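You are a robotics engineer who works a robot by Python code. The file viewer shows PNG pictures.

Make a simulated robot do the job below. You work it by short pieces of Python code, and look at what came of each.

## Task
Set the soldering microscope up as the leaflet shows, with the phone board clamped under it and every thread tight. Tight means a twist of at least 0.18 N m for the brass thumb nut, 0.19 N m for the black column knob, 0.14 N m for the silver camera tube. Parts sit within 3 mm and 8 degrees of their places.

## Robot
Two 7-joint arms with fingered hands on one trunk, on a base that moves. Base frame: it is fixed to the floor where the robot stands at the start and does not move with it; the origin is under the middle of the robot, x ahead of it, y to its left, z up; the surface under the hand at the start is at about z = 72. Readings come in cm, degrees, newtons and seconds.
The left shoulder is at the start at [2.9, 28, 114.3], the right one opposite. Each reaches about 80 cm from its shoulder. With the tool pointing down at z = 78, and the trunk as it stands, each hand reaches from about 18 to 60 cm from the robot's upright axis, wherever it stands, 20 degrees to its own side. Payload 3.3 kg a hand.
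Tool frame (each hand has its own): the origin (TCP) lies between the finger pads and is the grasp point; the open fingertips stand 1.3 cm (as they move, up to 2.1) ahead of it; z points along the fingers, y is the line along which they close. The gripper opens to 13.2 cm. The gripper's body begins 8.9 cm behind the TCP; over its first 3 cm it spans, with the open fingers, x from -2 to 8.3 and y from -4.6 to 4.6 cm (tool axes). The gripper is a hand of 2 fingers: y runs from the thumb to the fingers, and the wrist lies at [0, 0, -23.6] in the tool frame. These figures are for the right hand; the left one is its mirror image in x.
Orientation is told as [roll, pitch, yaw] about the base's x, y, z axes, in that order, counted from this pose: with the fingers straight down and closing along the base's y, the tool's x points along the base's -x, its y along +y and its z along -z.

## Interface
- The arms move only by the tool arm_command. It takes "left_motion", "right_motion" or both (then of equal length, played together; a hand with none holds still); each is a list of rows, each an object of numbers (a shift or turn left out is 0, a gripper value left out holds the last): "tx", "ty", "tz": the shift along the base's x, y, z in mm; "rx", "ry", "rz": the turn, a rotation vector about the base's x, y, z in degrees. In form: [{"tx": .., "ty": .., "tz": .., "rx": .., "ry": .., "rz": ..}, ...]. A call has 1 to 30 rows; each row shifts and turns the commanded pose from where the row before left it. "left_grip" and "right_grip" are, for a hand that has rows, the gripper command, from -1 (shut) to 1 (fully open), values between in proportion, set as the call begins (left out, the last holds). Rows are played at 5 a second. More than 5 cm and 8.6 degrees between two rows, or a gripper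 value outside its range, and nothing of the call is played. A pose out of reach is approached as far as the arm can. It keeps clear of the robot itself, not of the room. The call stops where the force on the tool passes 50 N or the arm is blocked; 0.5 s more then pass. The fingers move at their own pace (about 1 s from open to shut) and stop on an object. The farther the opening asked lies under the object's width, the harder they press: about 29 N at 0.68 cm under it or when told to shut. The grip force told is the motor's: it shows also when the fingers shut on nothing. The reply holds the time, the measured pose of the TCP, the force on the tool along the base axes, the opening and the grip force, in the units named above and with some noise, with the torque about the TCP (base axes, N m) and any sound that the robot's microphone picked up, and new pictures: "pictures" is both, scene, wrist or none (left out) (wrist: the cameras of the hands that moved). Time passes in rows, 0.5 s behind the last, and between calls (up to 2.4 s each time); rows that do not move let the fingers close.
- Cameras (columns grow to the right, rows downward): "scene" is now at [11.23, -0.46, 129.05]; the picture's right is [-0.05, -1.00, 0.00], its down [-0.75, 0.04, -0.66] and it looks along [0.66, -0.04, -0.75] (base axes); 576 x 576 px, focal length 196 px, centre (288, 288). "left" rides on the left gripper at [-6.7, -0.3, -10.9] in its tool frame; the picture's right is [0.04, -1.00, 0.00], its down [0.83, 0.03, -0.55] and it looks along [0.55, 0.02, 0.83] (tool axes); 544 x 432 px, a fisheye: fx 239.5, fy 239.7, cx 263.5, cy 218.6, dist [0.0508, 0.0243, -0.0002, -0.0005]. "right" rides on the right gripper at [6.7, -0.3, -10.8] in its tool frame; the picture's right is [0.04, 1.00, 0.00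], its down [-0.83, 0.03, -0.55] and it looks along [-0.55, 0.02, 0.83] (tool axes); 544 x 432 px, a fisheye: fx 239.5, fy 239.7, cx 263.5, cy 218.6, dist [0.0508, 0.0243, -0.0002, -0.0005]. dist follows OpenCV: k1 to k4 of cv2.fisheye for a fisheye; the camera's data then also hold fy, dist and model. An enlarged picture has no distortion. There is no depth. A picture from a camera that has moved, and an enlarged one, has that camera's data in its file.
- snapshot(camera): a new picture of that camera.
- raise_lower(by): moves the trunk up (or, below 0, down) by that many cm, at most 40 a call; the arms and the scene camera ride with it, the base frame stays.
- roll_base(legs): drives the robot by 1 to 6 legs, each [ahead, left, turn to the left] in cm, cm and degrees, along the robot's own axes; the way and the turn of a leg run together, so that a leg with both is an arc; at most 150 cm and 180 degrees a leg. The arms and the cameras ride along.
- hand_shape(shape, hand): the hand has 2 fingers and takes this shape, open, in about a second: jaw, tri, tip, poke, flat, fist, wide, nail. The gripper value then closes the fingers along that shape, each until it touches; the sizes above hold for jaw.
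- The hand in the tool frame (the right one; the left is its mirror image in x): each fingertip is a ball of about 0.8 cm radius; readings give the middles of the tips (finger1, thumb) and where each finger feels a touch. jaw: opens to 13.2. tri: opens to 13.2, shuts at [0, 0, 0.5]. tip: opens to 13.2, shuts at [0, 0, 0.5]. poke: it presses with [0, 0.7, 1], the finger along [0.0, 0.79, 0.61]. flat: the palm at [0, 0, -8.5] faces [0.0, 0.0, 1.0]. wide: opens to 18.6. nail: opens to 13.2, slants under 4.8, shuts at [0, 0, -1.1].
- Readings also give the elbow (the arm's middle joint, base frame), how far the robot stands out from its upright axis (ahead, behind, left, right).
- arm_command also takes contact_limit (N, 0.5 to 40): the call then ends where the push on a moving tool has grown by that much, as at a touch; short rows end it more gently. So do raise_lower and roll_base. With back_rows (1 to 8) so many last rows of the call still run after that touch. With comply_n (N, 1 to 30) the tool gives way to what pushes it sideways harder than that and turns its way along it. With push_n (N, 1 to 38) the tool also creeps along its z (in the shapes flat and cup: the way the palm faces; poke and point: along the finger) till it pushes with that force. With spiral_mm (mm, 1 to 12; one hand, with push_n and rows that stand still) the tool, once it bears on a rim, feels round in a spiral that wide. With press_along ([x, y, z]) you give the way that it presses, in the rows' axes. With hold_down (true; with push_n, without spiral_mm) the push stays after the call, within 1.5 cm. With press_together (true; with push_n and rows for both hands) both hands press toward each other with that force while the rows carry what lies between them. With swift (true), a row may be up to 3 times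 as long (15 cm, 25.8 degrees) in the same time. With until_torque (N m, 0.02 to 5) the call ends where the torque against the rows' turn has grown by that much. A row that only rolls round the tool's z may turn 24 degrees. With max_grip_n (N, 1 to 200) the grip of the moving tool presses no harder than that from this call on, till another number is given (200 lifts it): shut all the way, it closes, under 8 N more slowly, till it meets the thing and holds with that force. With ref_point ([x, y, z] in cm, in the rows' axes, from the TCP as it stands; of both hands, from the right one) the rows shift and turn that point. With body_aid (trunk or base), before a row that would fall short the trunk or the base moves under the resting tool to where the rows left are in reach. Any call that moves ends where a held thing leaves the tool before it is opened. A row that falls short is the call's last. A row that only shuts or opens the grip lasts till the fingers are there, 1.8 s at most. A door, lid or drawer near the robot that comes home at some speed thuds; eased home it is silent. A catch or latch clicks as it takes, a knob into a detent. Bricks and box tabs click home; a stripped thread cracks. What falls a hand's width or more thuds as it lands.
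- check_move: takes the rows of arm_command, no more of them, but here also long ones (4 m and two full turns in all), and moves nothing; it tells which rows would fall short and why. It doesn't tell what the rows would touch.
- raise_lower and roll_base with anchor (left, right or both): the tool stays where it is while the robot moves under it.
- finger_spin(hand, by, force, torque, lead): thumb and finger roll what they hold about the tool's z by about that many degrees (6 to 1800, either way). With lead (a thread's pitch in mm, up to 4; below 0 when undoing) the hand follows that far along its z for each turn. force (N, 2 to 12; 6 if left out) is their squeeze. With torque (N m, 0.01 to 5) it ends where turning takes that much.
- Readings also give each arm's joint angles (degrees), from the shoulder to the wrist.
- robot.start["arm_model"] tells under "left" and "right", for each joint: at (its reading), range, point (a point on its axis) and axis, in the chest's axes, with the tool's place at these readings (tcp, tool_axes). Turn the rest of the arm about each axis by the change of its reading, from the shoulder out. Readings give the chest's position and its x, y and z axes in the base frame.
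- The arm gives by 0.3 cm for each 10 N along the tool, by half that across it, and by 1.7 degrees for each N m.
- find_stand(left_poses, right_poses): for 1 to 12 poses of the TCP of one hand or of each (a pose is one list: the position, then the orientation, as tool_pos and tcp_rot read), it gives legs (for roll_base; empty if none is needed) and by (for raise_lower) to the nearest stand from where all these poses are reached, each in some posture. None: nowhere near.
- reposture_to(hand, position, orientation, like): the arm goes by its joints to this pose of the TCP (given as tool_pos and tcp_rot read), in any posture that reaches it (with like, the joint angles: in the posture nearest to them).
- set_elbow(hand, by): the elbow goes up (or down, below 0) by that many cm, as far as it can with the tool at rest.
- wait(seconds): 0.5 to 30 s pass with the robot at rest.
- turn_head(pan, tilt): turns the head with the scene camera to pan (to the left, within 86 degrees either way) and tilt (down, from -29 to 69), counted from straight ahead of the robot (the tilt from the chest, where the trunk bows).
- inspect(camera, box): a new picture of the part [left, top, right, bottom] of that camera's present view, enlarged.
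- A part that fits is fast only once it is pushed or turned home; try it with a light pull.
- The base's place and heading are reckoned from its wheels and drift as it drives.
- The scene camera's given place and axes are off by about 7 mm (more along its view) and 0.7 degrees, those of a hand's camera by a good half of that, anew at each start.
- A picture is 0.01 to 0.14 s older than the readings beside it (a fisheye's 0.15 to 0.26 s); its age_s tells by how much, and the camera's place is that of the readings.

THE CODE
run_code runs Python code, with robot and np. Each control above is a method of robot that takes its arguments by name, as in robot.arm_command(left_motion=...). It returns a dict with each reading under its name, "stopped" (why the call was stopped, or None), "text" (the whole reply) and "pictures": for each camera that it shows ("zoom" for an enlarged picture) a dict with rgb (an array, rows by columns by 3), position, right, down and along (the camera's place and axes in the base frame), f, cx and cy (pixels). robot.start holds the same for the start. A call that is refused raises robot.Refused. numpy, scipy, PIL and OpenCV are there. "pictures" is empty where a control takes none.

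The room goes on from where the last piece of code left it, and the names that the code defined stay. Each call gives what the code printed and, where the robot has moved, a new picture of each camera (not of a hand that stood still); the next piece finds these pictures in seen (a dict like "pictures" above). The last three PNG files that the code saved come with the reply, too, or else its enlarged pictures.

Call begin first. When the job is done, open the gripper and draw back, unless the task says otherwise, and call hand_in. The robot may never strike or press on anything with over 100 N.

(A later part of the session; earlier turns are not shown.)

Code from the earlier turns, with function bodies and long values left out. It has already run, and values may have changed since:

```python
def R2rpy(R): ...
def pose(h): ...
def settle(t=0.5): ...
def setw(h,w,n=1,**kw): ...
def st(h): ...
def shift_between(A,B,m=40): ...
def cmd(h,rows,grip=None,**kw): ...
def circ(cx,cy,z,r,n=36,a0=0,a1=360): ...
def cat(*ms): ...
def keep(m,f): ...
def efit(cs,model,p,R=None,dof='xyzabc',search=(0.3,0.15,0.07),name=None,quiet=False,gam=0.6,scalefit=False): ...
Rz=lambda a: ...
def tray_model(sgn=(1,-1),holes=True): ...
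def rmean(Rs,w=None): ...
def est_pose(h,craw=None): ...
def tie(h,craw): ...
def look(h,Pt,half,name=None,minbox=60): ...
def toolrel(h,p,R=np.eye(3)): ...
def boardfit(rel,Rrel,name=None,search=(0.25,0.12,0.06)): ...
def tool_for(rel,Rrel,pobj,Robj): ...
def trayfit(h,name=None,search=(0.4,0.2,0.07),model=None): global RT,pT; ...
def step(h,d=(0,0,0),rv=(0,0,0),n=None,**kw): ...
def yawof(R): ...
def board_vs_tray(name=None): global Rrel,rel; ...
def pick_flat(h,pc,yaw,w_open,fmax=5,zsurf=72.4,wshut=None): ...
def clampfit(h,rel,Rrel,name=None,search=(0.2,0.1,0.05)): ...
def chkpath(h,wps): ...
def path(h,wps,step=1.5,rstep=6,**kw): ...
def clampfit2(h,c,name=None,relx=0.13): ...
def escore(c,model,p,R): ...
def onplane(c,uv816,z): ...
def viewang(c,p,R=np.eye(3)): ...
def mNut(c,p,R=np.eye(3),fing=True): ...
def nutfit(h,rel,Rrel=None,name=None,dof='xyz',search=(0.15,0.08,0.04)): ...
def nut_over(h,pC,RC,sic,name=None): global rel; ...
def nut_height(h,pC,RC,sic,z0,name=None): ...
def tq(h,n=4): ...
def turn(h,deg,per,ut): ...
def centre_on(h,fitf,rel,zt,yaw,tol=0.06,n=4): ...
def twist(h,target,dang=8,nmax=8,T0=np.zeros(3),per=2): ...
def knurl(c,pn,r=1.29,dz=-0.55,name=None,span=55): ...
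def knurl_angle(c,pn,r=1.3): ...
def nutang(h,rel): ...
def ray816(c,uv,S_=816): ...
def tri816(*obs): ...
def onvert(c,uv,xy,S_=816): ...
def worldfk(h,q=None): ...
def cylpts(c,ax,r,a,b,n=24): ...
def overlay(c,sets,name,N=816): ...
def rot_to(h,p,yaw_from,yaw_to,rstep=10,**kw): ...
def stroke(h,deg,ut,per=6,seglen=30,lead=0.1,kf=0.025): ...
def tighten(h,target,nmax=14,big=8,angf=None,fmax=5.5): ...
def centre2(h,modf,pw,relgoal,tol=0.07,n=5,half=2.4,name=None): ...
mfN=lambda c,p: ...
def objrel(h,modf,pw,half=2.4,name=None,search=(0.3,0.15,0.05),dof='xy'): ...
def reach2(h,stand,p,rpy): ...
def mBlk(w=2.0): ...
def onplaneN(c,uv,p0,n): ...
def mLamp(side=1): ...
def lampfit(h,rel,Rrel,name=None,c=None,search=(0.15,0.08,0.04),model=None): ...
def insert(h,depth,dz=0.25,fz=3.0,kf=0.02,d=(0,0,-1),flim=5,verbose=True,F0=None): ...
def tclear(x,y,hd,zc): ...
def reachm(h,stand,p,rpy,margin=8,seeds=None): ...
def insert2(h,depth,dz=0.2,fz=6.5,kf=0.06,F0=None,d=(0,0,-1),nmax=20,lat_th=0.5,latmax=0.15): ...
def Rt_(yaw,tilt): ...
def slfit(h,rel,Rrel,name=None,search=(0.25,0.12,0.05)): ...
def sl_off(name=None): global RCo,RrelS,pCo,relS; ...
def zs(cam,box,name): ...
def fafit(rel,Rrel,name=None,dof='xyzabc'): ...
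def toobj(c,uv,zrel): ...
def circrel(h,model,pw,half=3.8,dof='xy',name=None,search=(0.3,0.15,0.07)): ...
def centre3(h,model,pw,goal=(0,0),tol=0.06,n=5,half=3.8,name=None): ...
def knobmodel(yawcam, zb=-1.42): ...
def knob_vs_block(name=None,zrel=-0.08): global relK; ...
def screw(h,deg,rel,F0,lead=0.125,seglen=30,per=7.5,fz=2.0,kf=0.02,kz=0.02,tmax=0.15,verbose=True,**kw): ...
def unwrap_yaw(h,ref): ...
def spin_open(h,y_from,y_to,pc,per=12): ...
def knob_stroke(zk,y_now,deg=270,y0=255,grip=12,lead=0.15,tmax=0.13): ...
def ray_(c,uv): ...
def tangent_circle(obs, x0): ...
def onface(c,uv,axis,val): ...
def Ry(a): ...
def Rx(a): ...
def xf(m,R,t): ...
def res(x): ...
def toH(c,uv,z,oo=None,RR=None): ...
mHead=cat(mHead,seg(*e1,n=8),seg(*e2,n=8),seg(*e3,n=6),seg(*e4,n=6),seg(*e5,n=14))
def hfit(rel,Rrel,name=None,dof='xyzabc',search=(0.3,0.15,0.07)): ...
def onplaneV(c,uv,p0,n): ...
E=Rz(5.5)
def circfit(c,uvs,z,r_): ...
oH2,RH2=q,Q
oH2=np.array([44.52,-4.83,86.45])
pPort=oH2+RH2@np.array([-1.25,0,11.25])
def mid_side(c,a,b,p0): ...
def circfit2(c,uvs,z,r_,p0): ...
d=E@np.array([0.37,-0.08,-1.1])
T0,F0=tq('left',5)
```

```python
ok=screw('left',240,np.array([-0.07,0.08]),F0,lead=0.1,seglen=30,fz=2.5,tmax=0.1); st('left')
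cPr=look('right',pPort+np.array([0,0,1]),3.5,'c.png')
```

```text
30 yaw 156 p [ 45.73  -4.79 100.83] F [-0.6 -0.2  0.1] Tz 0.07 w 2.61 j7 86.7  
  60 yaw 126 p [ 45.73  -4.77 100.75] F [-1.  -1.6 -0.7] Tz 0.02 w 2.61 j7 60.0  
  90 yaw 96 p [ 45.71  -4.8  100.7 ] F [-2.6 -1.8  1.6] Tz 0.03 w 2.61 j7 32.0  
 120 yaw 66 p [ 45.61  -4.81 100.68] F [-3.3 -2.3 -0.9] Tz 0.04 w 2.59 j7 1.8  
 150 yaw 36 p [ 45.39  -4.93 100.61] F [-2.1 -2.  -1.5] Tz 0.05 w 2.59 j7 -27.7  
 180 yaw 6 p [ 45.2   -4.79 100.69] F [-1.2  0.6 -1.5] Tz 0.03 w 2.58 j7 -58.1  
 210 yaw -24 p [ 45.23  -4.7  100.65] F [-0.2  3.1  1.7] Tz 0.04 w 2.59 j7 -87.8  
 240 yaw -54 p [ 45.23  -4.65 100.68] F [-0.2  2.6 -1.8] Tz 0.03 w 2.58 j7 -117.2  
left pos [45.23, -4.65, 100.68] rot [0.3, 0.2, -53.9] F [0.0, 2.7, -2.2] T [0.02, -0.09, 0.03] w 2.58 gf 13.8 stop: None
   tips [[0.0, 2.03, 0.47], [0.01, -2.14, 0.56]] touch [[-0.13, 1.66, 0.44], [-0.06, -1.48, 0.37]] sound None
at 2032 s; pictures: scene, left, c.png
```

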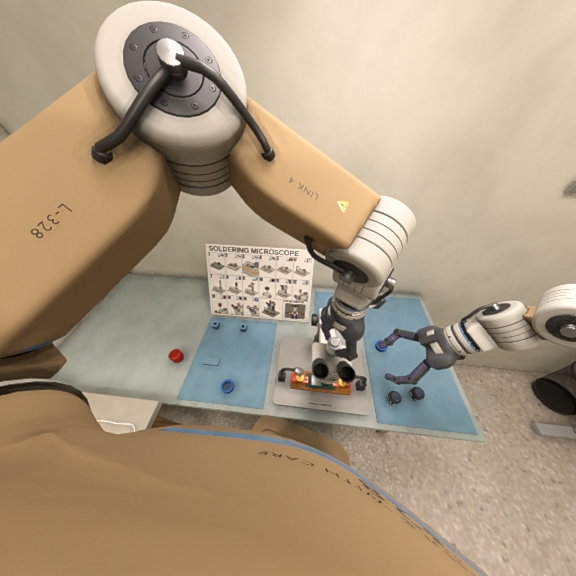

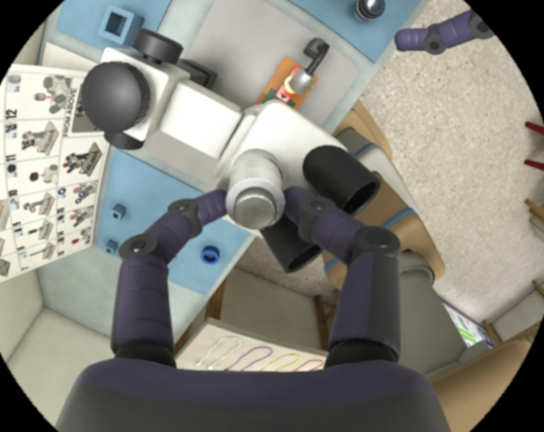

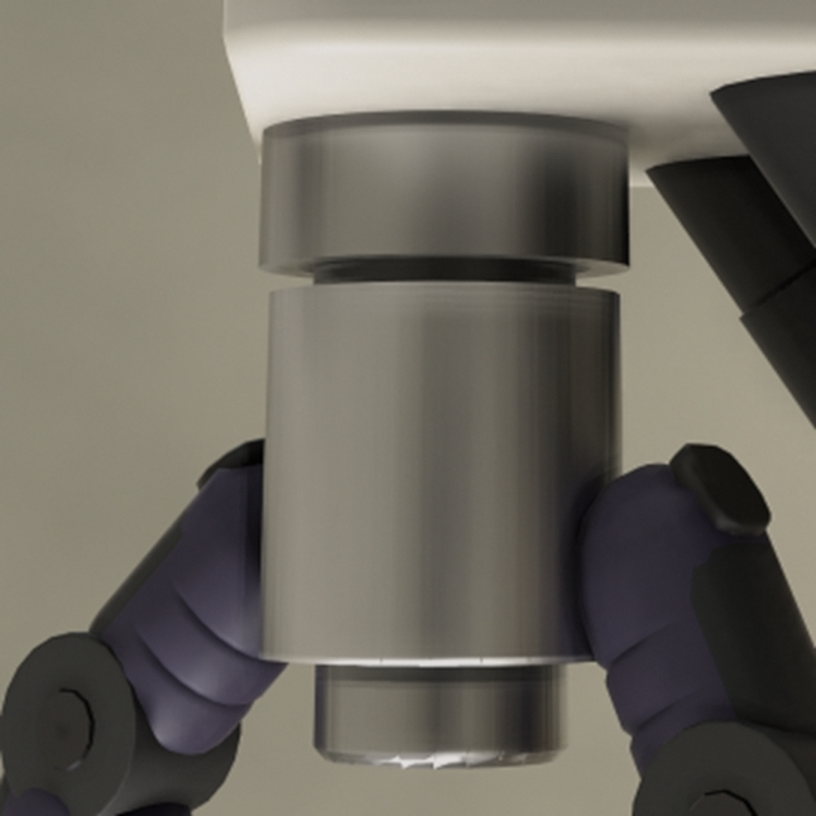

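```python
def tube_stroke(zs,y_now,deg=250,y0=200,grip=11,tmax=0.12,seglen=20):
    setw('left',4.3,n=2)
    pc=np.array([45.55,-4.68,zs-0.15])
    spin_open('left',y_now,y0,pc); settle(0.5)
    m=circ(0,0,0,1.6,n=36,a0=y0-125,a1=y0+125)
    qz,rel=circrel('left',m,np.array([45.55,-4.7,zs]),half=2.8,dof='xyz',name='a.png'); print('free fit',qz,rel)
    q,rel=centre3('left',m,np.array([45.55,-4.7,zs]),goal=(0.0,0.05),tol=0.07,n=4,half=2.8)
    T0,F0=tq('left',3)
    setw('left',3.6,n=1); r=cmd('left',[{}]*3,grip=-1,max_grip_n=grip)
    ok=screw('left',deg,np.array([0.0,0.03]),F0,lead=0.08,seglen=seglen,per=7,fz=0.5,tmax=tmax,until_torque=0.15)
    return ok,unwrap_yaw('left',y0-deg/2)
ok,ynow=tube_stroke(100.95,-53.9); st('left')
cPr=look('right',pPort+np.array([0,0,1]),3.5,'c.png')
```

```text
free fit [ 45.843  -4.701 100.376] [0.26  0.076 0.324]
 rel [ 0.005  0.006 -0.249] obj [ 45.582  -4.725 100.95 ]
  20 yaw 180 p [ 45.72  -4.75 100.6 ] F [-1.1 -1.1  0.5] Tz 0.04 w 2.7 j7 108.0  
  40 yaw 160 p [ 45.71  -4.75 100.62] F [ 1.3 -1.2 -0.3] Tz 0.04 w 2.65 j7 90.7  
  60 yaw 140 p [ 45.73  -4.79 100.59] F [-1.3 -2.1  0.8] Tz 0.03 w 2.65 j7 71.8  
  80 yaw 120 p [ 45.64  -4.85 100.71] F [-0.8 -2.8  1. ] Tz 0.02 w 2.66 j7 54.4  
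 100 yaw 100 p [ 45.69  -4.89 100.77] F [-1.3  0.1  0.3] Tz 0.04 w 2.65 j7 35.0  
 120 yaw 80 p [ 45.69  -4.89 100.78] F [-1.  -2.1 -0.6] Tz 0.02 w 2.65 j7 14.6  
 140 yaw 60 p [ 45.55  -4.99 100.83] F [-1.1 -0.5 -1.1] Tz 0.04 w 2.65 j7 -4.5  
 160 yaw 40 p [ 45.51  -4.97 100.82] F [-1.4 -2.   0.3] Tz 0.04 w 2.66 j7 -24.6  
 180 yaw 20 p [ 45.52  -4.99 100.74] F [-2.4  0.7  1.9] Tz 0.03 w 2.66 j7 -43.7  
 200 yaw 0 p [ 45.49  -5.   100.74] F [-2.7  2.8  0.8] Tz 0.01 w 2.69 j7 -64.3  
 220 yaw -20 p [ 45.33  -4.93 100.58] F [-3.7  2.6  2. ] Tz 0.04 w 2.7 j7 -84.1  
 240 yaw -40 p [ 45.2   -4.89 100.71] F [-0.   3.3 -1.1] Tz 0.04 w 2.69 j7 -102.4  
 250 yaw -50 p [ 45.23  -4.88 100.73] F [ 0.9  2.8 -0. ] Tz 0.05 w 2.69 j7 -114.4  
left pos [45.23, -4.88, 100.73] rot [0.1, 0.1, -50.2] F [0.4, 2.8, 0.1] T [0.01, -0.04, 0.05] w 2.69 gf 10.9 stop: None
   tips [[-0.01, 2.18, 0.48], [-0.01, -2.05, 0.58]] touch [[-0.14, 1.71, 0.53], [-0.05, -1.45, 0.39]] sound None
at 2058 s; pictures: scene, left, a.png, c.png
```

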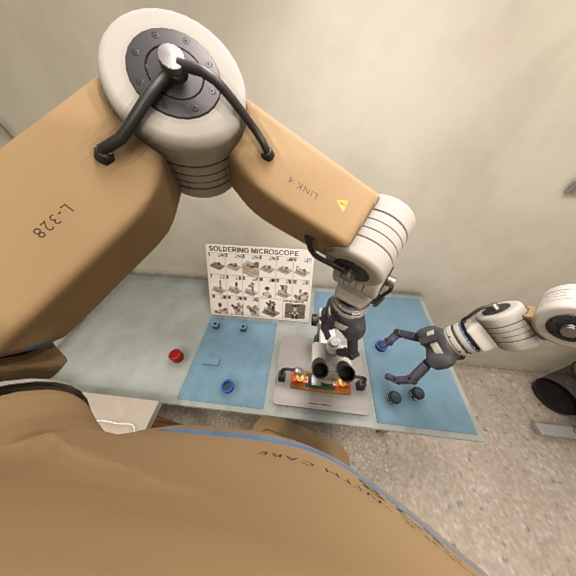

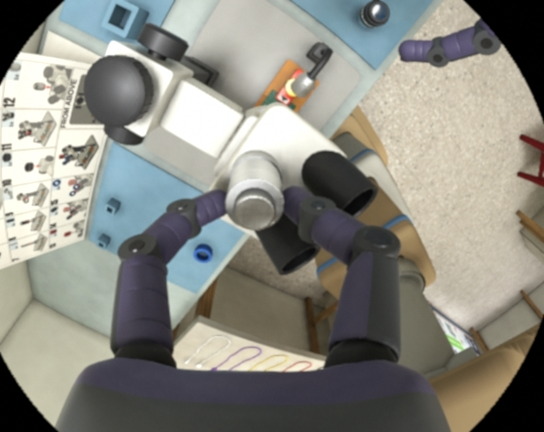

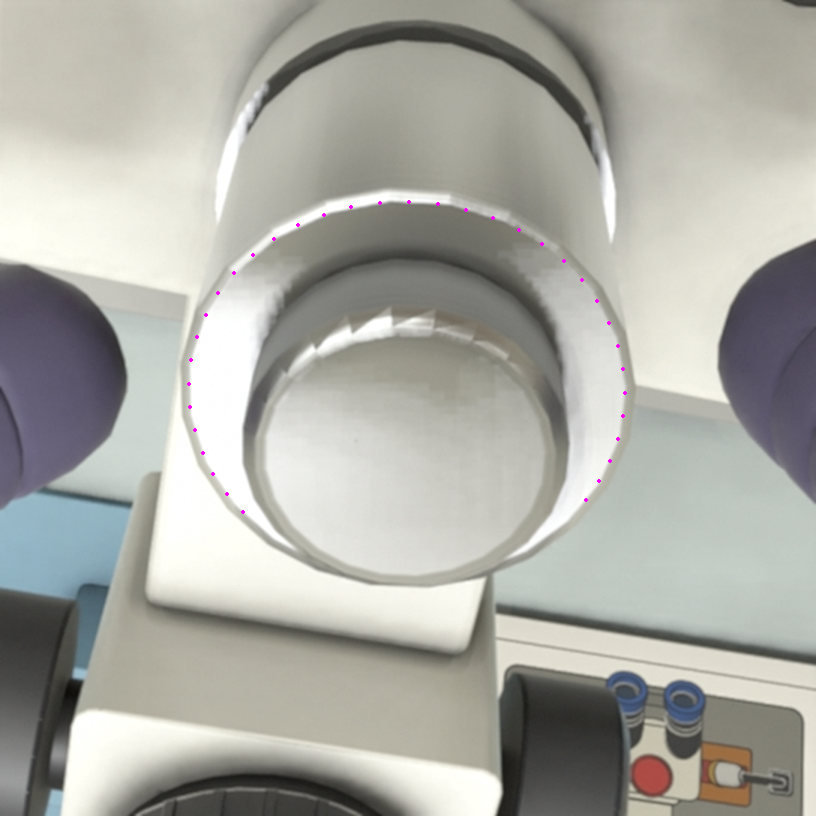

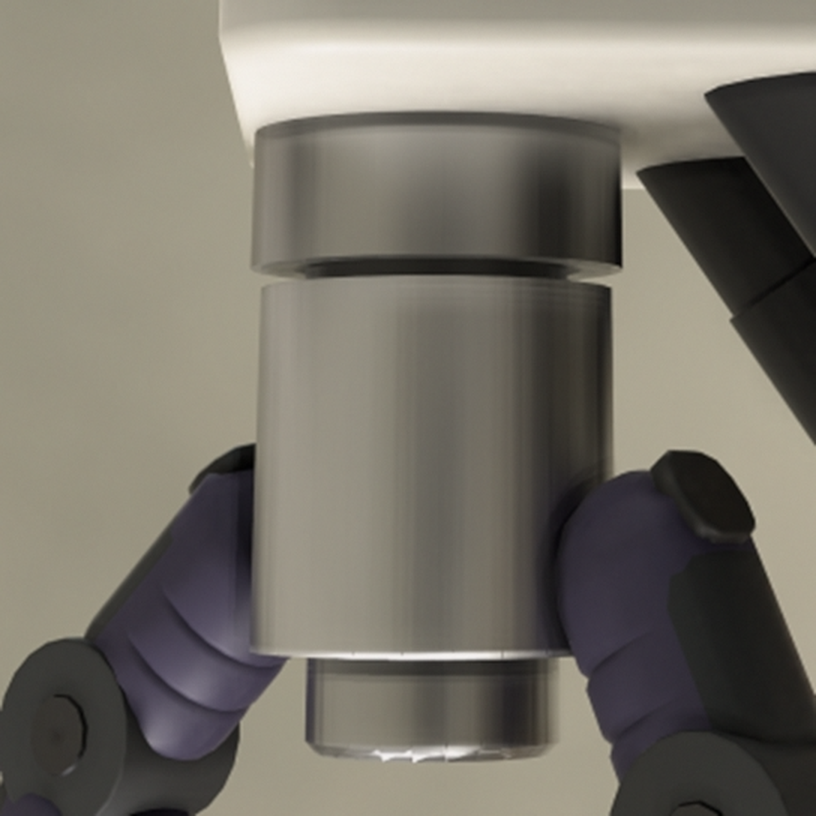

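```python
for k in range(3):
    ok,ynow=tube_stroke(100.9-0.05*k,ynow)
    if not ok: break
st('left'); print(tq('left',4))
cPr=look('right',pPort+np.array([0,0,1]),3.5,'c.png')
```

```text
free fit [ 45.884  -4.743 100.367] [0.152 0.112 0.247]
 rel [-0.081  0.043 -0.285] obj [ 45.644  -4.761 100.9  ]
 rel [-0.078  0.035 -0.29 ] obj [ 45.629  -4.75  100.9  ]
 rel [ 0.122  0.04  -0.205] obj [ 45.734  -4.746 100.9  ]
 rel [-0.055  0.043 -0.215] obj [ 45.628  -4.801 100.9  ]
  20 yaw 180 p [ 45.59  -4.76 100.66] F [ 0.1 -2.6 -0.2] Tz 0.03 w 2.6 j7 108.0  
  40 yaw 160 p [ 45.63  -4.81 100.62] F [-0.9 -2.7  0.8] Tz 0.03 w 2.59 j7 89.8  
  60 yaw 140 p [ 45.68  -4.81 100.57] F [ 0.7 -2.3  0.9] Tz 0.04 w 2.59 j7 71.8  
  80 yaw 120 p [ 45.61  -4.83 100.73] F [-0.3 -0.7 -0.6] Tz 0.04 w 2.6 j7 54.2  
 100 yaw 100 p [ 45.67  -4.8  100.65] F [-1.5 -3.6  0.5] Tz 0.07 w 2.59 j7 34.6  
 120 yaw 80 p [ 45.64  -4.85 100.65] F [-2.7 -2.4  1.1] Tz 0.03 w 2.59 j7 14.8  
 140 yaw 60 p [ 45.54  -5.02 100.66] F [-3.9 -0.1  3.8] Tz 0.04 w 2.6 j7 -4.9  
 160 yaw 40 p [ 45.42  -4.97 100.54] F [-1.9  0.1 -0. ] Tz 0.03 w 2.59 j7 -24.2  
 180 yaw 20 p [ 45.39  -4.96 100.53] F [-1.9  1.9 -0.3] Tz 0.05 w 2.57 j7 -43.9  
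 200 yaw 0 p [ 45.31  -4.96 100.6 ] F [-2.4  2.3  1.3] Tz 0.02 w 2.56 j7 -63.7  
 220 yaw -20 p [ 45.34  -4.92 100.65] F [-0.6  1.9  0.6] Tz 0.05 w 2.56 j7 -83.7  
 240 yaw -40 p [ 45.33  -4.87 100.64] F [-1.   2.4 -0. ] Tz 0.02 w 2.56 j7 -102.4  
 250 yaw -50 p [ 45.38  -4.77 100.57] F [-0.3  3.3  1. ] Tz 0.04 w 2.52 j7 -112.8  
free fit [ 45.801  -4.744 100.475] [0.273 0.043 0.244]
 rel [ 0.109 -0.028 -0.13 ] obj [ 45.625  -4.734 100.85 ]
 rel [ 0.117  0.019 -0.104] obj [ 45.722  -4.741 100.85 ]
 rel [-0.104  0.117 -0.104] obj [ 45.598  -4.861 100.85 ]
 rel [ 0.017  0.05  -0.13 ] obj [ 45.589  -4.756 100.85 ]
  20 yaw -180 p [ 45.5   -4.61 100.58] F [ 1.9 -1.3  0.3] Tz 0.01 w 2.83 j7 109.1  
  40 yaw 160 p [ 45.62  -4.76 100.71] F [ 1.7 -1.8  0.7] Tz 0.04 w 2.84 j7 90.9  
  60 yaw 140 p [ 45.66  -4.81 100.75] F [-0.2 -1.6 -0.3] Tz 0.01 w 2.83 j7 72.0  
  80 yaw 120 p [ 45.65  -4.76 100.69] F [ 1.6 -2.1  1. ] Tz 0.03 w 2.83 j7 54.8  
 100 yaw 100 p [ 45.43  -4.85 100.7 ] F [ 0.2 -0.1  1.3] Tz 0.01 w 2.83 j7 35.2  
 120 yaw 80 p [ 45.42  -4.88 100.7 ] F [ 0.4  0.8 -0. ] Tz 0.06 w 2.83 j7 15.3  
 140 yaw 60 p [ 45.42  -4.89 100.69] F [-0.6 -0.1  1.4] Tz 0.05 w 2.84 j7 -4.2  
 160 yaw 40 p [ 45.42  -4.83 100.7 ] F [-2.5 -1.5 -0.1] Tz 0.03 w 2.84 j7 -24.2  
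 180 yaw 20 p [ 45.39  -4.84 100.69] F [-3.3 -1.5  1.1] Tz 0.03 w 2.83 j7 -44.2  
 200 yaw -0 p [ 45.52  -4.98 100.65] F [-3.1  0.9 -0.1] Tz 0.01 w 2.69 j7 -64.0  
 220 yaw -20 p [ 45.38  -4.85 100.7 ] F [-2.8 -1.5  2.7] Tz 0.05 w 2.69 j7 -83.0  
 240 yaw -40 p [ 45.32  -5.03 100.55] F [0.7 2.4 0.5] Tz 0.01 w 2.69 j7 -104.1  
 250 yaw -50 p [ 45.32  -5.05 100.54] F [0.5 1.  0.3] Tz 0.03 w 2.69 j7 -114.0  
free fit [ 45.907  -4.774 100.249] [0.269 0.286 0.544]
 rel [ 0.031  0.209 -0.006] obj [ 45.659  -4.784 100.8  ]
 rel [-0.056  0.028 -0.034] obj [ 45.607  -4.836 100.8  ]
  20 yaw 180 p [ 45.74  -4.73 100.7 ] F [ 0.6 -1.4  0.3] Tz 0.05 w 2.69 j7 107.8  
  40 yaw 160 p [ 45.67  -4.61 100.7 ] F [ 1.3 -2.4 -0.4] Tz 0.05 w 2.69 j7 89.2  
  60 yaw 140 p [ 45.78  -4.73 100.6 ] F [-0.8 -2.7  1.1] Tz 0.01 w 2.69 j7 71.0  
  80 yaw 120 p [ 45.77  -4.79 100.65] F [-0.5 -1.4 -0. ] Tz 0.0 w 2.69 j7 52.8  
 100 yaw 100 p [ 45.73  -4.84 100.69] F [ 1.3 -2.5  0.3] Tz 0.01 w 2.69 j7 35.5  
 120 yaw 80 p [ 45.6   -4.94 100.71] F [ 0.4 -0.  -0.1] Tz 0.03 w 2.69 j7 15.2  
 140 yaw 60 p [ 45.58  -4.94 100.72] F [-1.6 -2.5  0.6] Tz 0.06 w 2.69 j7 -4.7  
 160 yaw 40 p [ 45.63  -4.97 100.72] F [-4.2 -0.   2.2] Tz 0.02 w 2.7 j7 -24.9  
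 180 yaw 20 p [ 45.56  -4.99 100.73] F [-4.2 -0.9  0.4] Tz 0.08 w 2.7 j7 -44.4  
 200 yaw 0 p [ 45.51  -4.97 100.68] F [-3.1  0.5  0.6] Tz 0.2 w 2.7 j7 -63.3  
left pos [45.51, -4.97, 100.68] rot [0.1, -0.5, 0.2] F [-3.5, 0.7, 0.9] T [0.03, 0.01, 0.2] w 2.7 gf 10.9 stop: None
   tips [[0.03, 2.24, 0.47], [-0.03, -2.04, 0.48]] touch [[-0.08, 1.74, 0.53], [0.0, -1.4, 0.48]] sound None
(array([0.01, 0.02, 0.18]), array([-3.075,  1.075,  0.925]))
at 2140 s; pictures: scene, left, a.png, c.png
```

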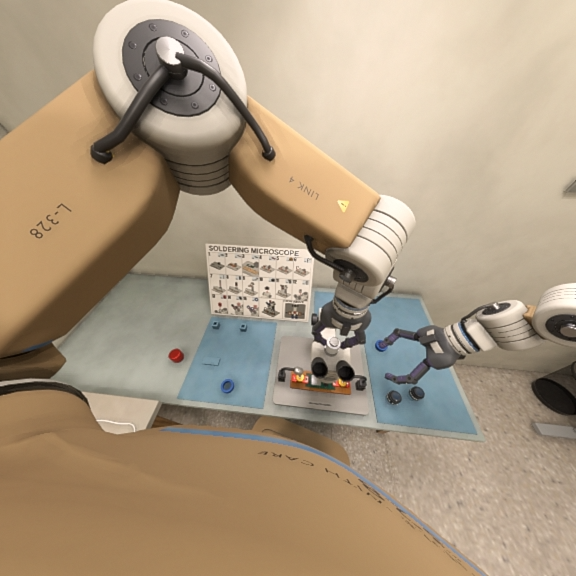

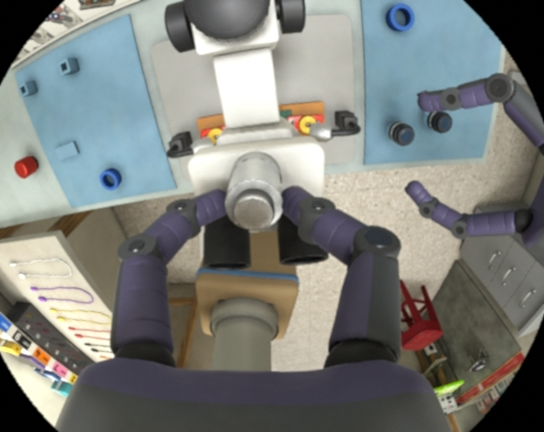

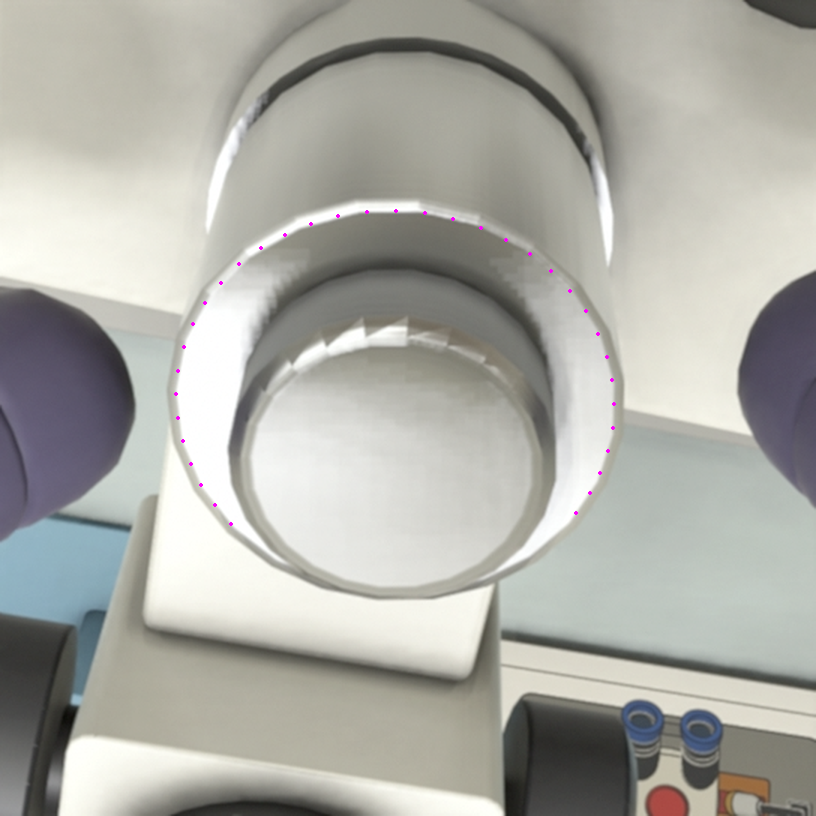

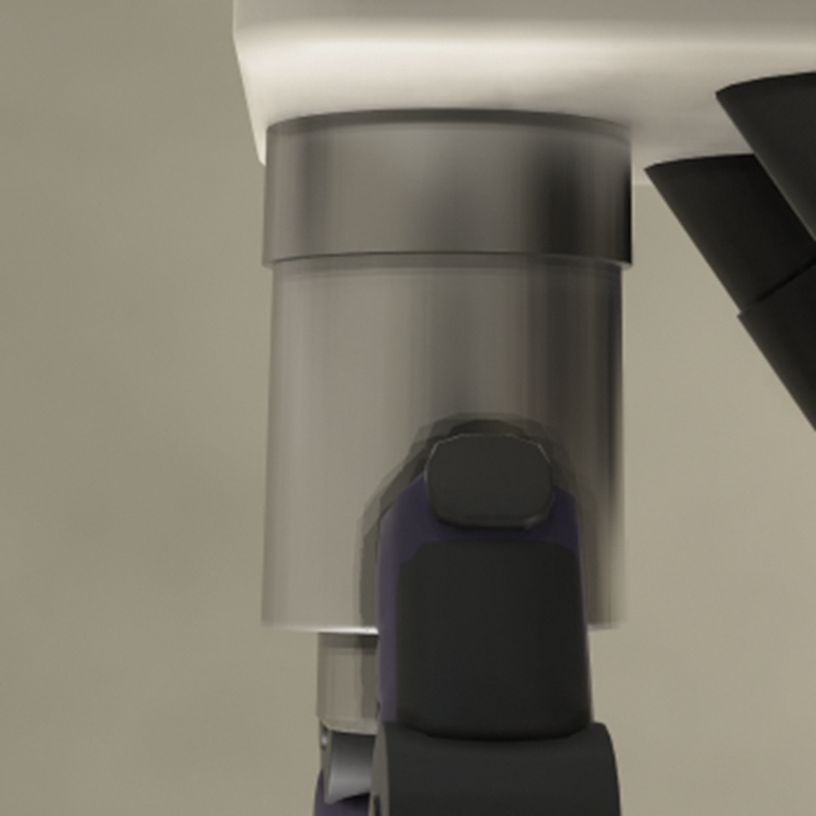

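```python
cmd('left',[{'tx':-0.6},{}],grip=-1,max_grip_n=16)
for i in range(8):
    T,F=tq('left',4); print(i,R2rpy(pose('left')[1])[2],T,F)
    if T[2]>0.225: break
    cmd('left',[{'rz':-2.0,'tx':float(np.clip(F[0]*0.12,-0.4,0.4)),'ty':float(np.clip(F[1]*0.12,-0.4,0.4))},{}])
st('left')
cmd('left',[{'rz':2.0},{}]); print(tq('left',2))
setw('left',4.4,n=2); st('left')
p,R=pose('left')
r=path('left',[(p+np.array([0,0,5.5]),R)],step=0.8,contact_limit=4); settle(0.5); st('left')
cPr=look('right',pPort+np.array([0,0,1]),6,'c.png')
```

```text
0 0.20000000000000004 [-0.013  0.028  0.167] [-3.15   1.525  0.05 ]
1 -2.0999999999999996 [0.002 0.02  0.16 ] [-3.4   -0.075 -0.025]
2 -3.7000000000000006 [-0.003  0.045  0.19 ] [-3.675  0.35  -0.225]
3 -5.800000000000001 [-0.008  0.022  0.203] [-3.525  0.95  -0.   ]
4 -7.699999999999999 [ 0.012 -0.     0.152] [-1.5    0.675  0.175]
5 -9.4 [0.007 0.017 0.2  ] [-0.825  0.8    0.25 ]
6 -11.6 [-0.015  0.002  0.193] [ 0.3   -0.125  0.95 ]
7 -13.899999999999999 [0.007 0.007 0.205] [ 0.375 -1.2   -0.425]
left pos [45.29, -4.82, 100.67] rot [0.0, -0.3, -15.8] F [1.0, -0.7, 0.3] T [-0.03, 0.01, 0.2] w 2.68 gf 15.9 stop: None
   tips [[0.01, 2.07, 0.48], [0.06, -2.08, 0.45]] touch [[-0.02, 1.75, 0.45], [-0.02, -1.48, 0.39]] sound None
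(array([ 0.015, -0.015,  0.095]), array([-1.95, -0.15,  0.15]))
left pos [45.47, -4.97, 100.57] rot [-0.1, -0.1, -14.2] F [-0.5, -0.1, 0.7] T [-0.02, -0.02, -0.04] w 4.53 gf 0.1 stop: None
   tips [[0.05, 3.01, 0.44], [-0.01, -3.08, 0.52]] touch None sound None
left pos [45.38, -5.02, 106.15] rot [-0.1, -0.1, -14.2] F [0.0, -0.8, 0.1] T [0.01, 0.01, -0.01] w 4.52 gf 0.3 stop: None
   tips [[0.05, 3.01, 0.44], [-0.01, -3.08, 0.52]] touch None sound None
at 2168 s; pictures: scene, left, c.png
```

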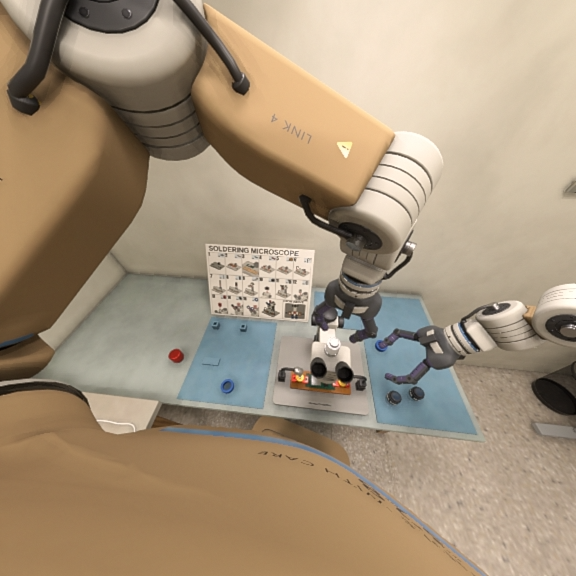

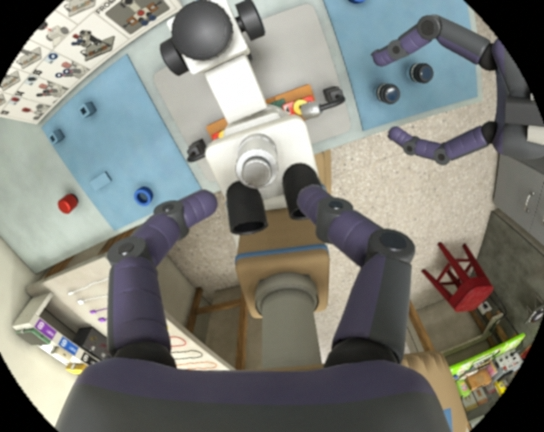

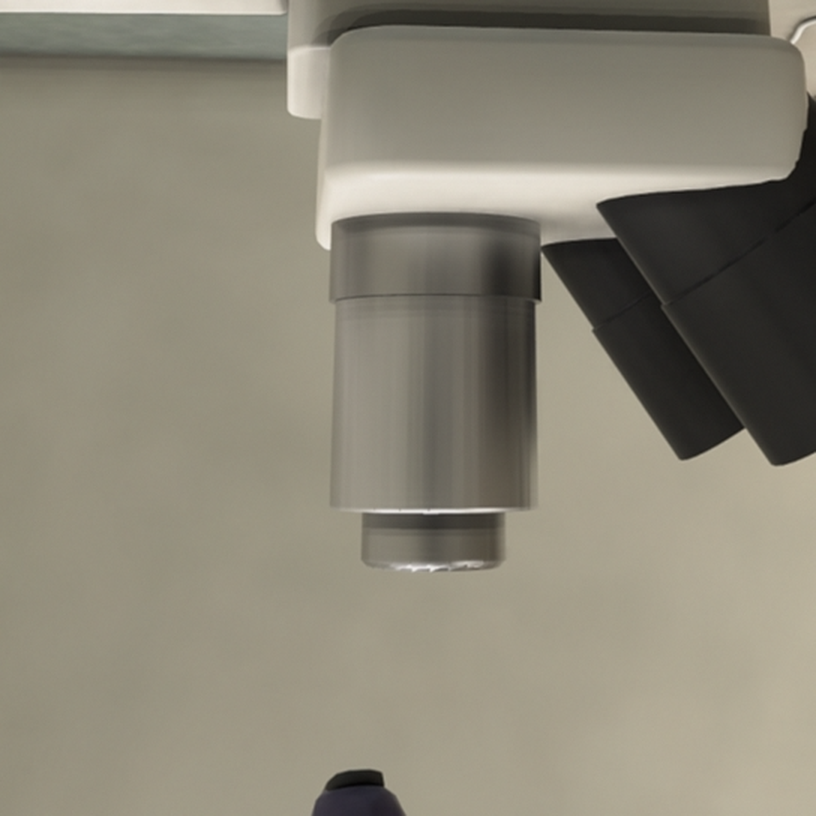

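```python
spin_open('left',-14.2,185.7,np.array([44.5,-4.8,106.5])); settle(0.6); st('left')
c=look('left',oH2+RH2@np.array([-1.0,0,10]),9,'a.png')
mHeadT=keep(mHead,lambda p:np.linalg.norm(p[:,:2]-np.array([-1.25,0]),axis=1)>1.9) if False else (mHead[0][32:],mHead[1][32:])
for y_ in [185.5,182,179]:
    q,Q,*_=efit([c],mHeadT,oH2,Rz(y_)@Ry(1.0),dof='xyc',name='b.png')
cB=look('left',np.array([54,-4.1,93]),6,'c.png')
```

```text
left pos [44.47, -4.87, 106.57] rot [-0.3, -0.3, -174.9] F [-0.3, 1.1, 0.7] T [-0.02, 0.01, 0.03] w 4.52 gf 0.1 stop: None
   tips [[0.05, 3.01, 0.44], [-0.01, -3.08, 0.52]] touch None sound None
fit [44.45  -4.848 86.45 ] rpy [   0.      1.   -178.06] sc 1.000 inl 77/90 med 0.009
fit [44.449 -4.849 86.45 ] rpy [   0.      1.   -178.06] sc 1.000 inl 77/90 med 0.009
fit [44.449 -4.849 86.45 ] rpy [   0.      1.   -178.06] sc 1.000 inl 77/90 med 0.009
at 2174 s; pictures: scene, left, a.png, b.png, c.png
```

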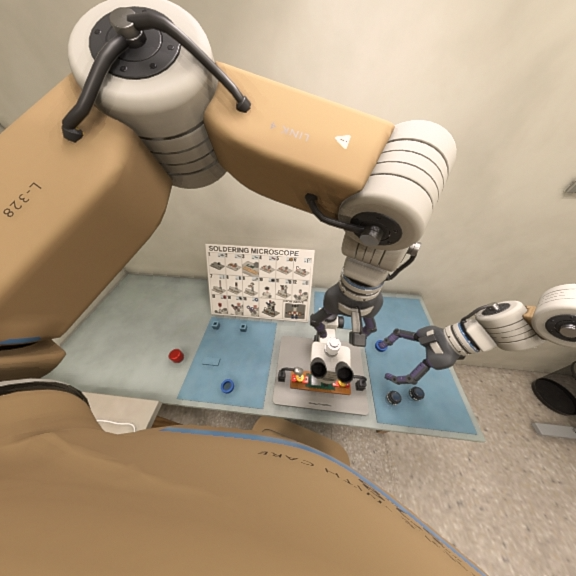

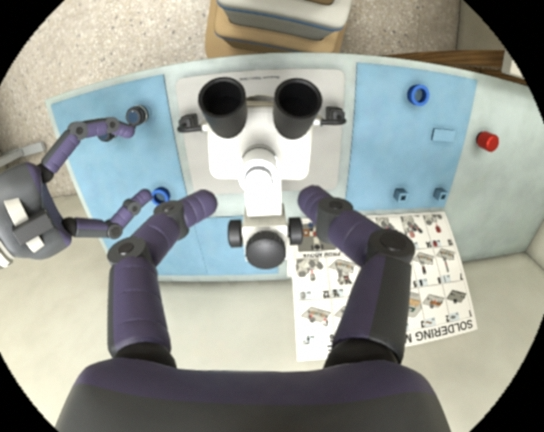

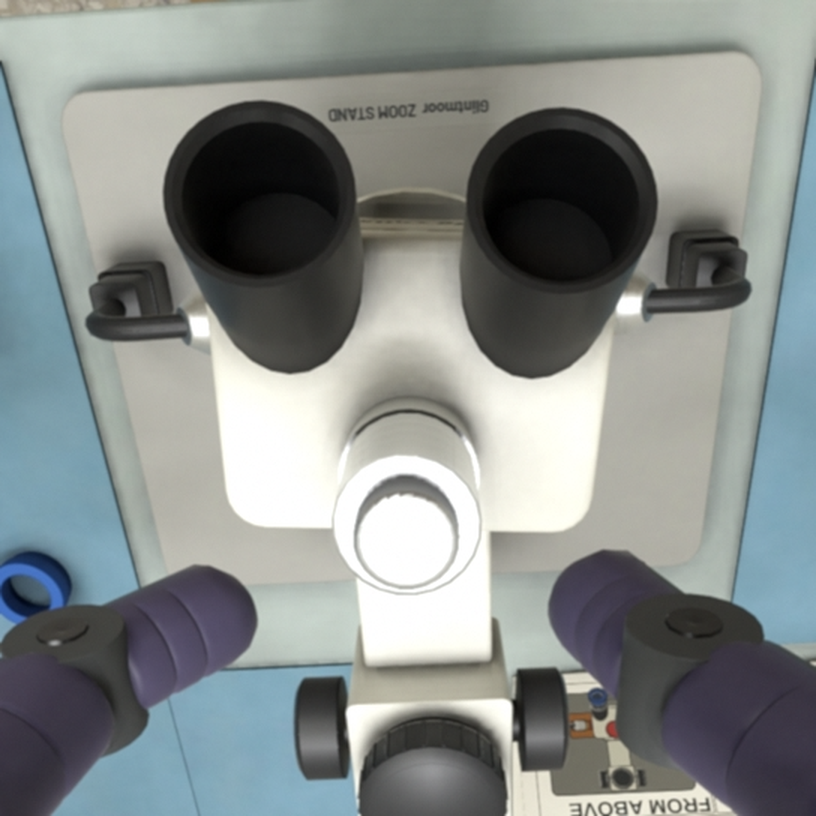

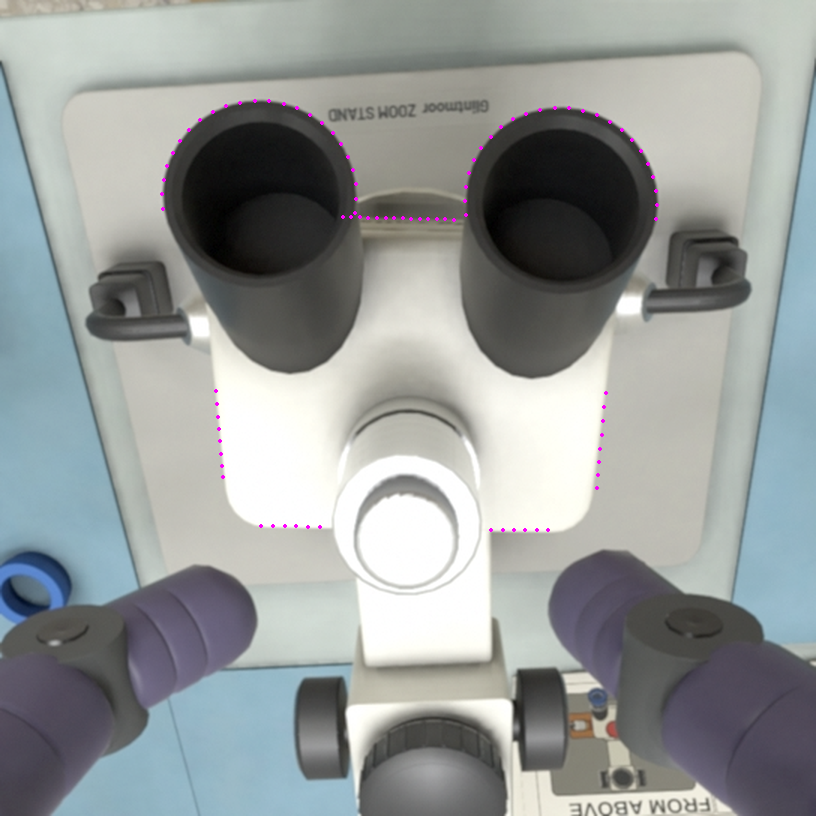

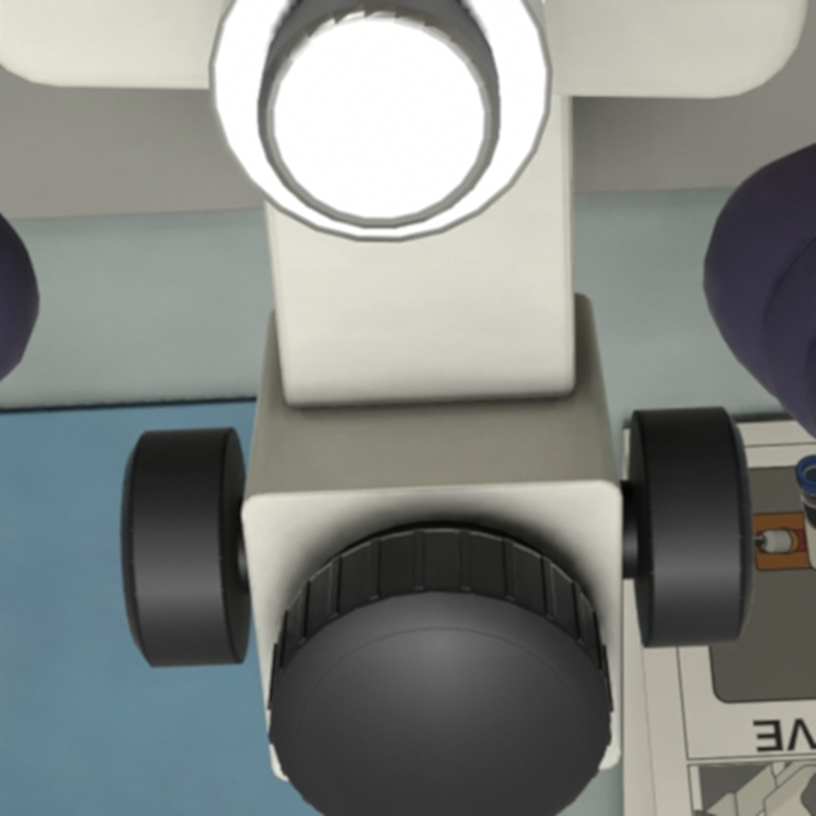

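```python
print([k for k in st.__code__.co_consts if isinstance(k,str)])
a=onplane(cB,(270,496),94.6); b=onplane(cB,(600,481),94.6); print('block front edge',a,b,np.degrees(np.arctan2(*(b-a)[[1,0]]))-90)
a=onplane(c,(100,93),73.8); b=onplane(c,(730,52),73.8); print('plate front edge',a,b,np.degrees(np.arctan2(*(b-a)[[1,0]]))-90)
a=onplane(cB,(300,407),92.1); b=onplane(cB,(560,398),92.1); print('neck root',a,b,np.degrees(np.arctan2(*(b-a)[[1,0]]))-90)
setw('left',11.6,n=3)
tg=q+Q@np.array([0.4,0,9.3]); print(tg)
r=path('left',[(np.array([tg[0],tg[1],104]),Rt_(182,0)),(np.array([tg[0],tg[1],95.8]),Rt_(182,0))],step=0.8,contact_limit=4); settle(0.6); st('left')
def headfit(q,Q,name=None,dof='xyc'):
    c=look('left',q+Q@np.array([1.5,0,10]),7.0)
    q,Q,*_=efit([c],mHeadT,q,Q,dof=dof,name=name); return q,Q
q,Q=headfit(q,Q,'a.png','xyzc'); print(toolrel('left',q,Q)[0])
```

```text
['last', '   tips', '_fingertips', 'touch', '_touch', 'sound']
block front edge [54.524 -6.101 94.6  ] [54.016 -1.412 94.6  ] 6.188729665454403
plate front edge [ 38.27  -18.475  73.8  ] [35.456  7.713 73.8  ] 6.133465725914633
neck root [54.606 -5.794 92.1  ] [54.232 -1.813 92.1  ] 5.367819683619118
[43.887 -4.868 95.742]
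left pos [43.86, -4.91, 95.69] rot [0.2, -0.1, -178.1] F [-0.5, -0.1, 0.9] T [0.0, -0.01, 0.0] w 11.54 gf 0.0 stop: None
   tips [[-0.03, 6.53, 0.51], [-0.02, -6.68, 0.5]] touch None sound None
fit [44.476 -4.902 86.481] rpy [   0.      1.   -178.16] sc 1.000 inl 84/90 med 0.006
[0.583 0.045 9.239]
at 2181 s; pictures: scene, left, a.png
```

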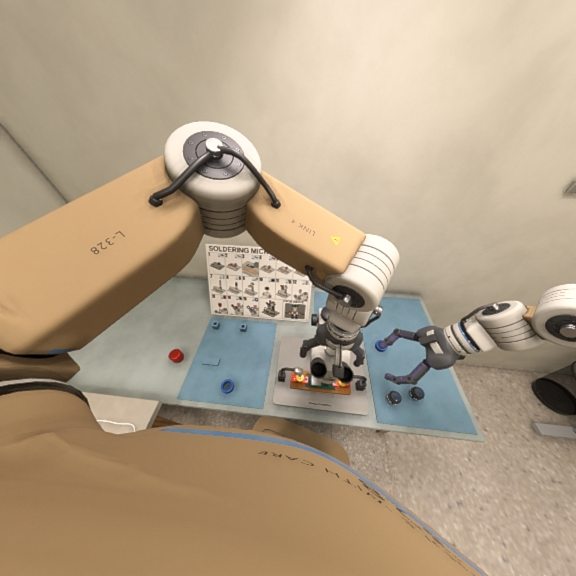

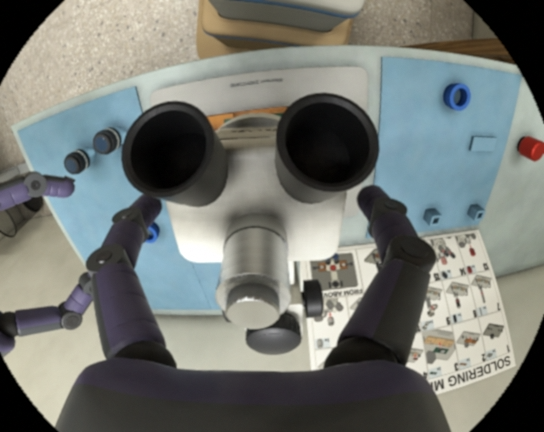

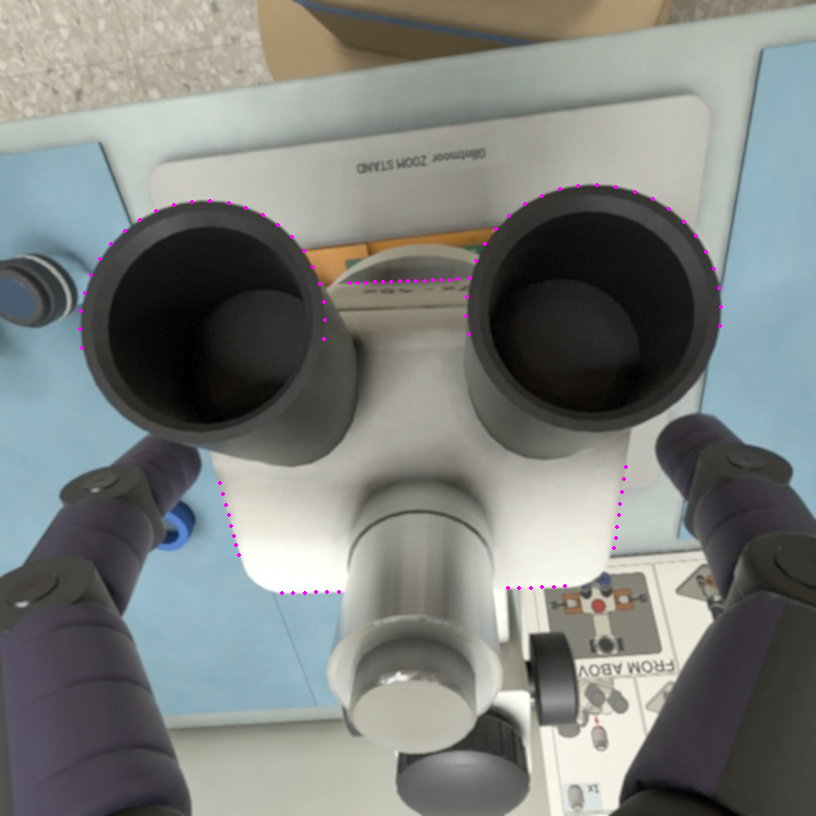

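```python
setw('left',9.9,n=2); r=cmd('left',[{}]*4,grip=-1,max_grip_n=15); st('left')
for i in range(7):
    q,Q=headfit(q,Q); y_=yawof(Q)%360; T,F=tq('left',2); print(y_,T,F)
    if y_>185.7: break
    a=min(1.5,186.2-y_)
    p,R=pose('left'); off=np.r_[(q-p)[:2],0]; d=off-Rz(a)@off
    cmd('left',[{'rz':a,'tx':d[0]*10+float(np.clip(F[0]*0.1,-0.4,0.4)),'ty':d[1]*10+float(np.clip(F[1]*0.1,-0.4,0.4))},{},{}])
r=setw('left',11.6,n=3); settle(0.5); st('left')
q,Q=headfit(q,Q,'a.png','xyzc'); oH2,RH2=q,Q
```

```text
left pos [43.85, -4.95, 95.7] rot [0.3, -0.1, -178.1] F [-0.3, -1.8, -0.2] T [-0.05, 0.02, 0.01] w 8.92 gf 15.8 stop: None
   tips [[-0.01, 5.34, 0.51], [-0.04, -5.29, 0.45]] touch [[0.02, 4.78, 0.48], [-0.04, -4.79, 0.5]] sound None
fit [44.41  -4.844 86.481] rpy [   0.      1.   -178.15] sc 1.000 inl 73/90 med 0.010
181.84514135560252 [0.015 0.005 0.005] [-0.05 -1.3  -0.35]
fit [44.356 -4.832 86.481] rpy [   0.      1.   -177.09] sc 1.000 inl 75/90 med 0.007
182.91213357654556 [-0.02 -0.02 -0.09] [1.35 0.4  1.  ]
fit [44.381 -4.758 86.481] rpy [   0.      1.   -175.51] sc 1.000 inl 80/90 med 0.007
184.48815876846322 [-0.06  -0.005 -0.15 ] [ 1.2  -0.45  0.05]
fit [44.33  -4.785 86.481] rpy [   0.      1.   -174.03] sc 1.000 inl 82/90 med 0.007
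185.965600215532 [-0.065 -0.015 -0.14 ] [1.2  0.25 0.3 ]
left pos [43.77, -4.81, 95.76] rot [0.3, 0.1, -173.7] F [1.1, -0.2, 0.9] T [0.02, -0.02, 0.03] w 11.62 gf 0.1 stop: None
   tips [[-0.04, 6.68, 0.54], [-0.07, -6.7, 0.53]] touch None sound None
fit [44.433 -4.796 86.543] rpy [   0.      1.   -174.27] sc 1.000 inl 83/90 med 0.005
at 2193 s; pictures: scene, left, a.png
```

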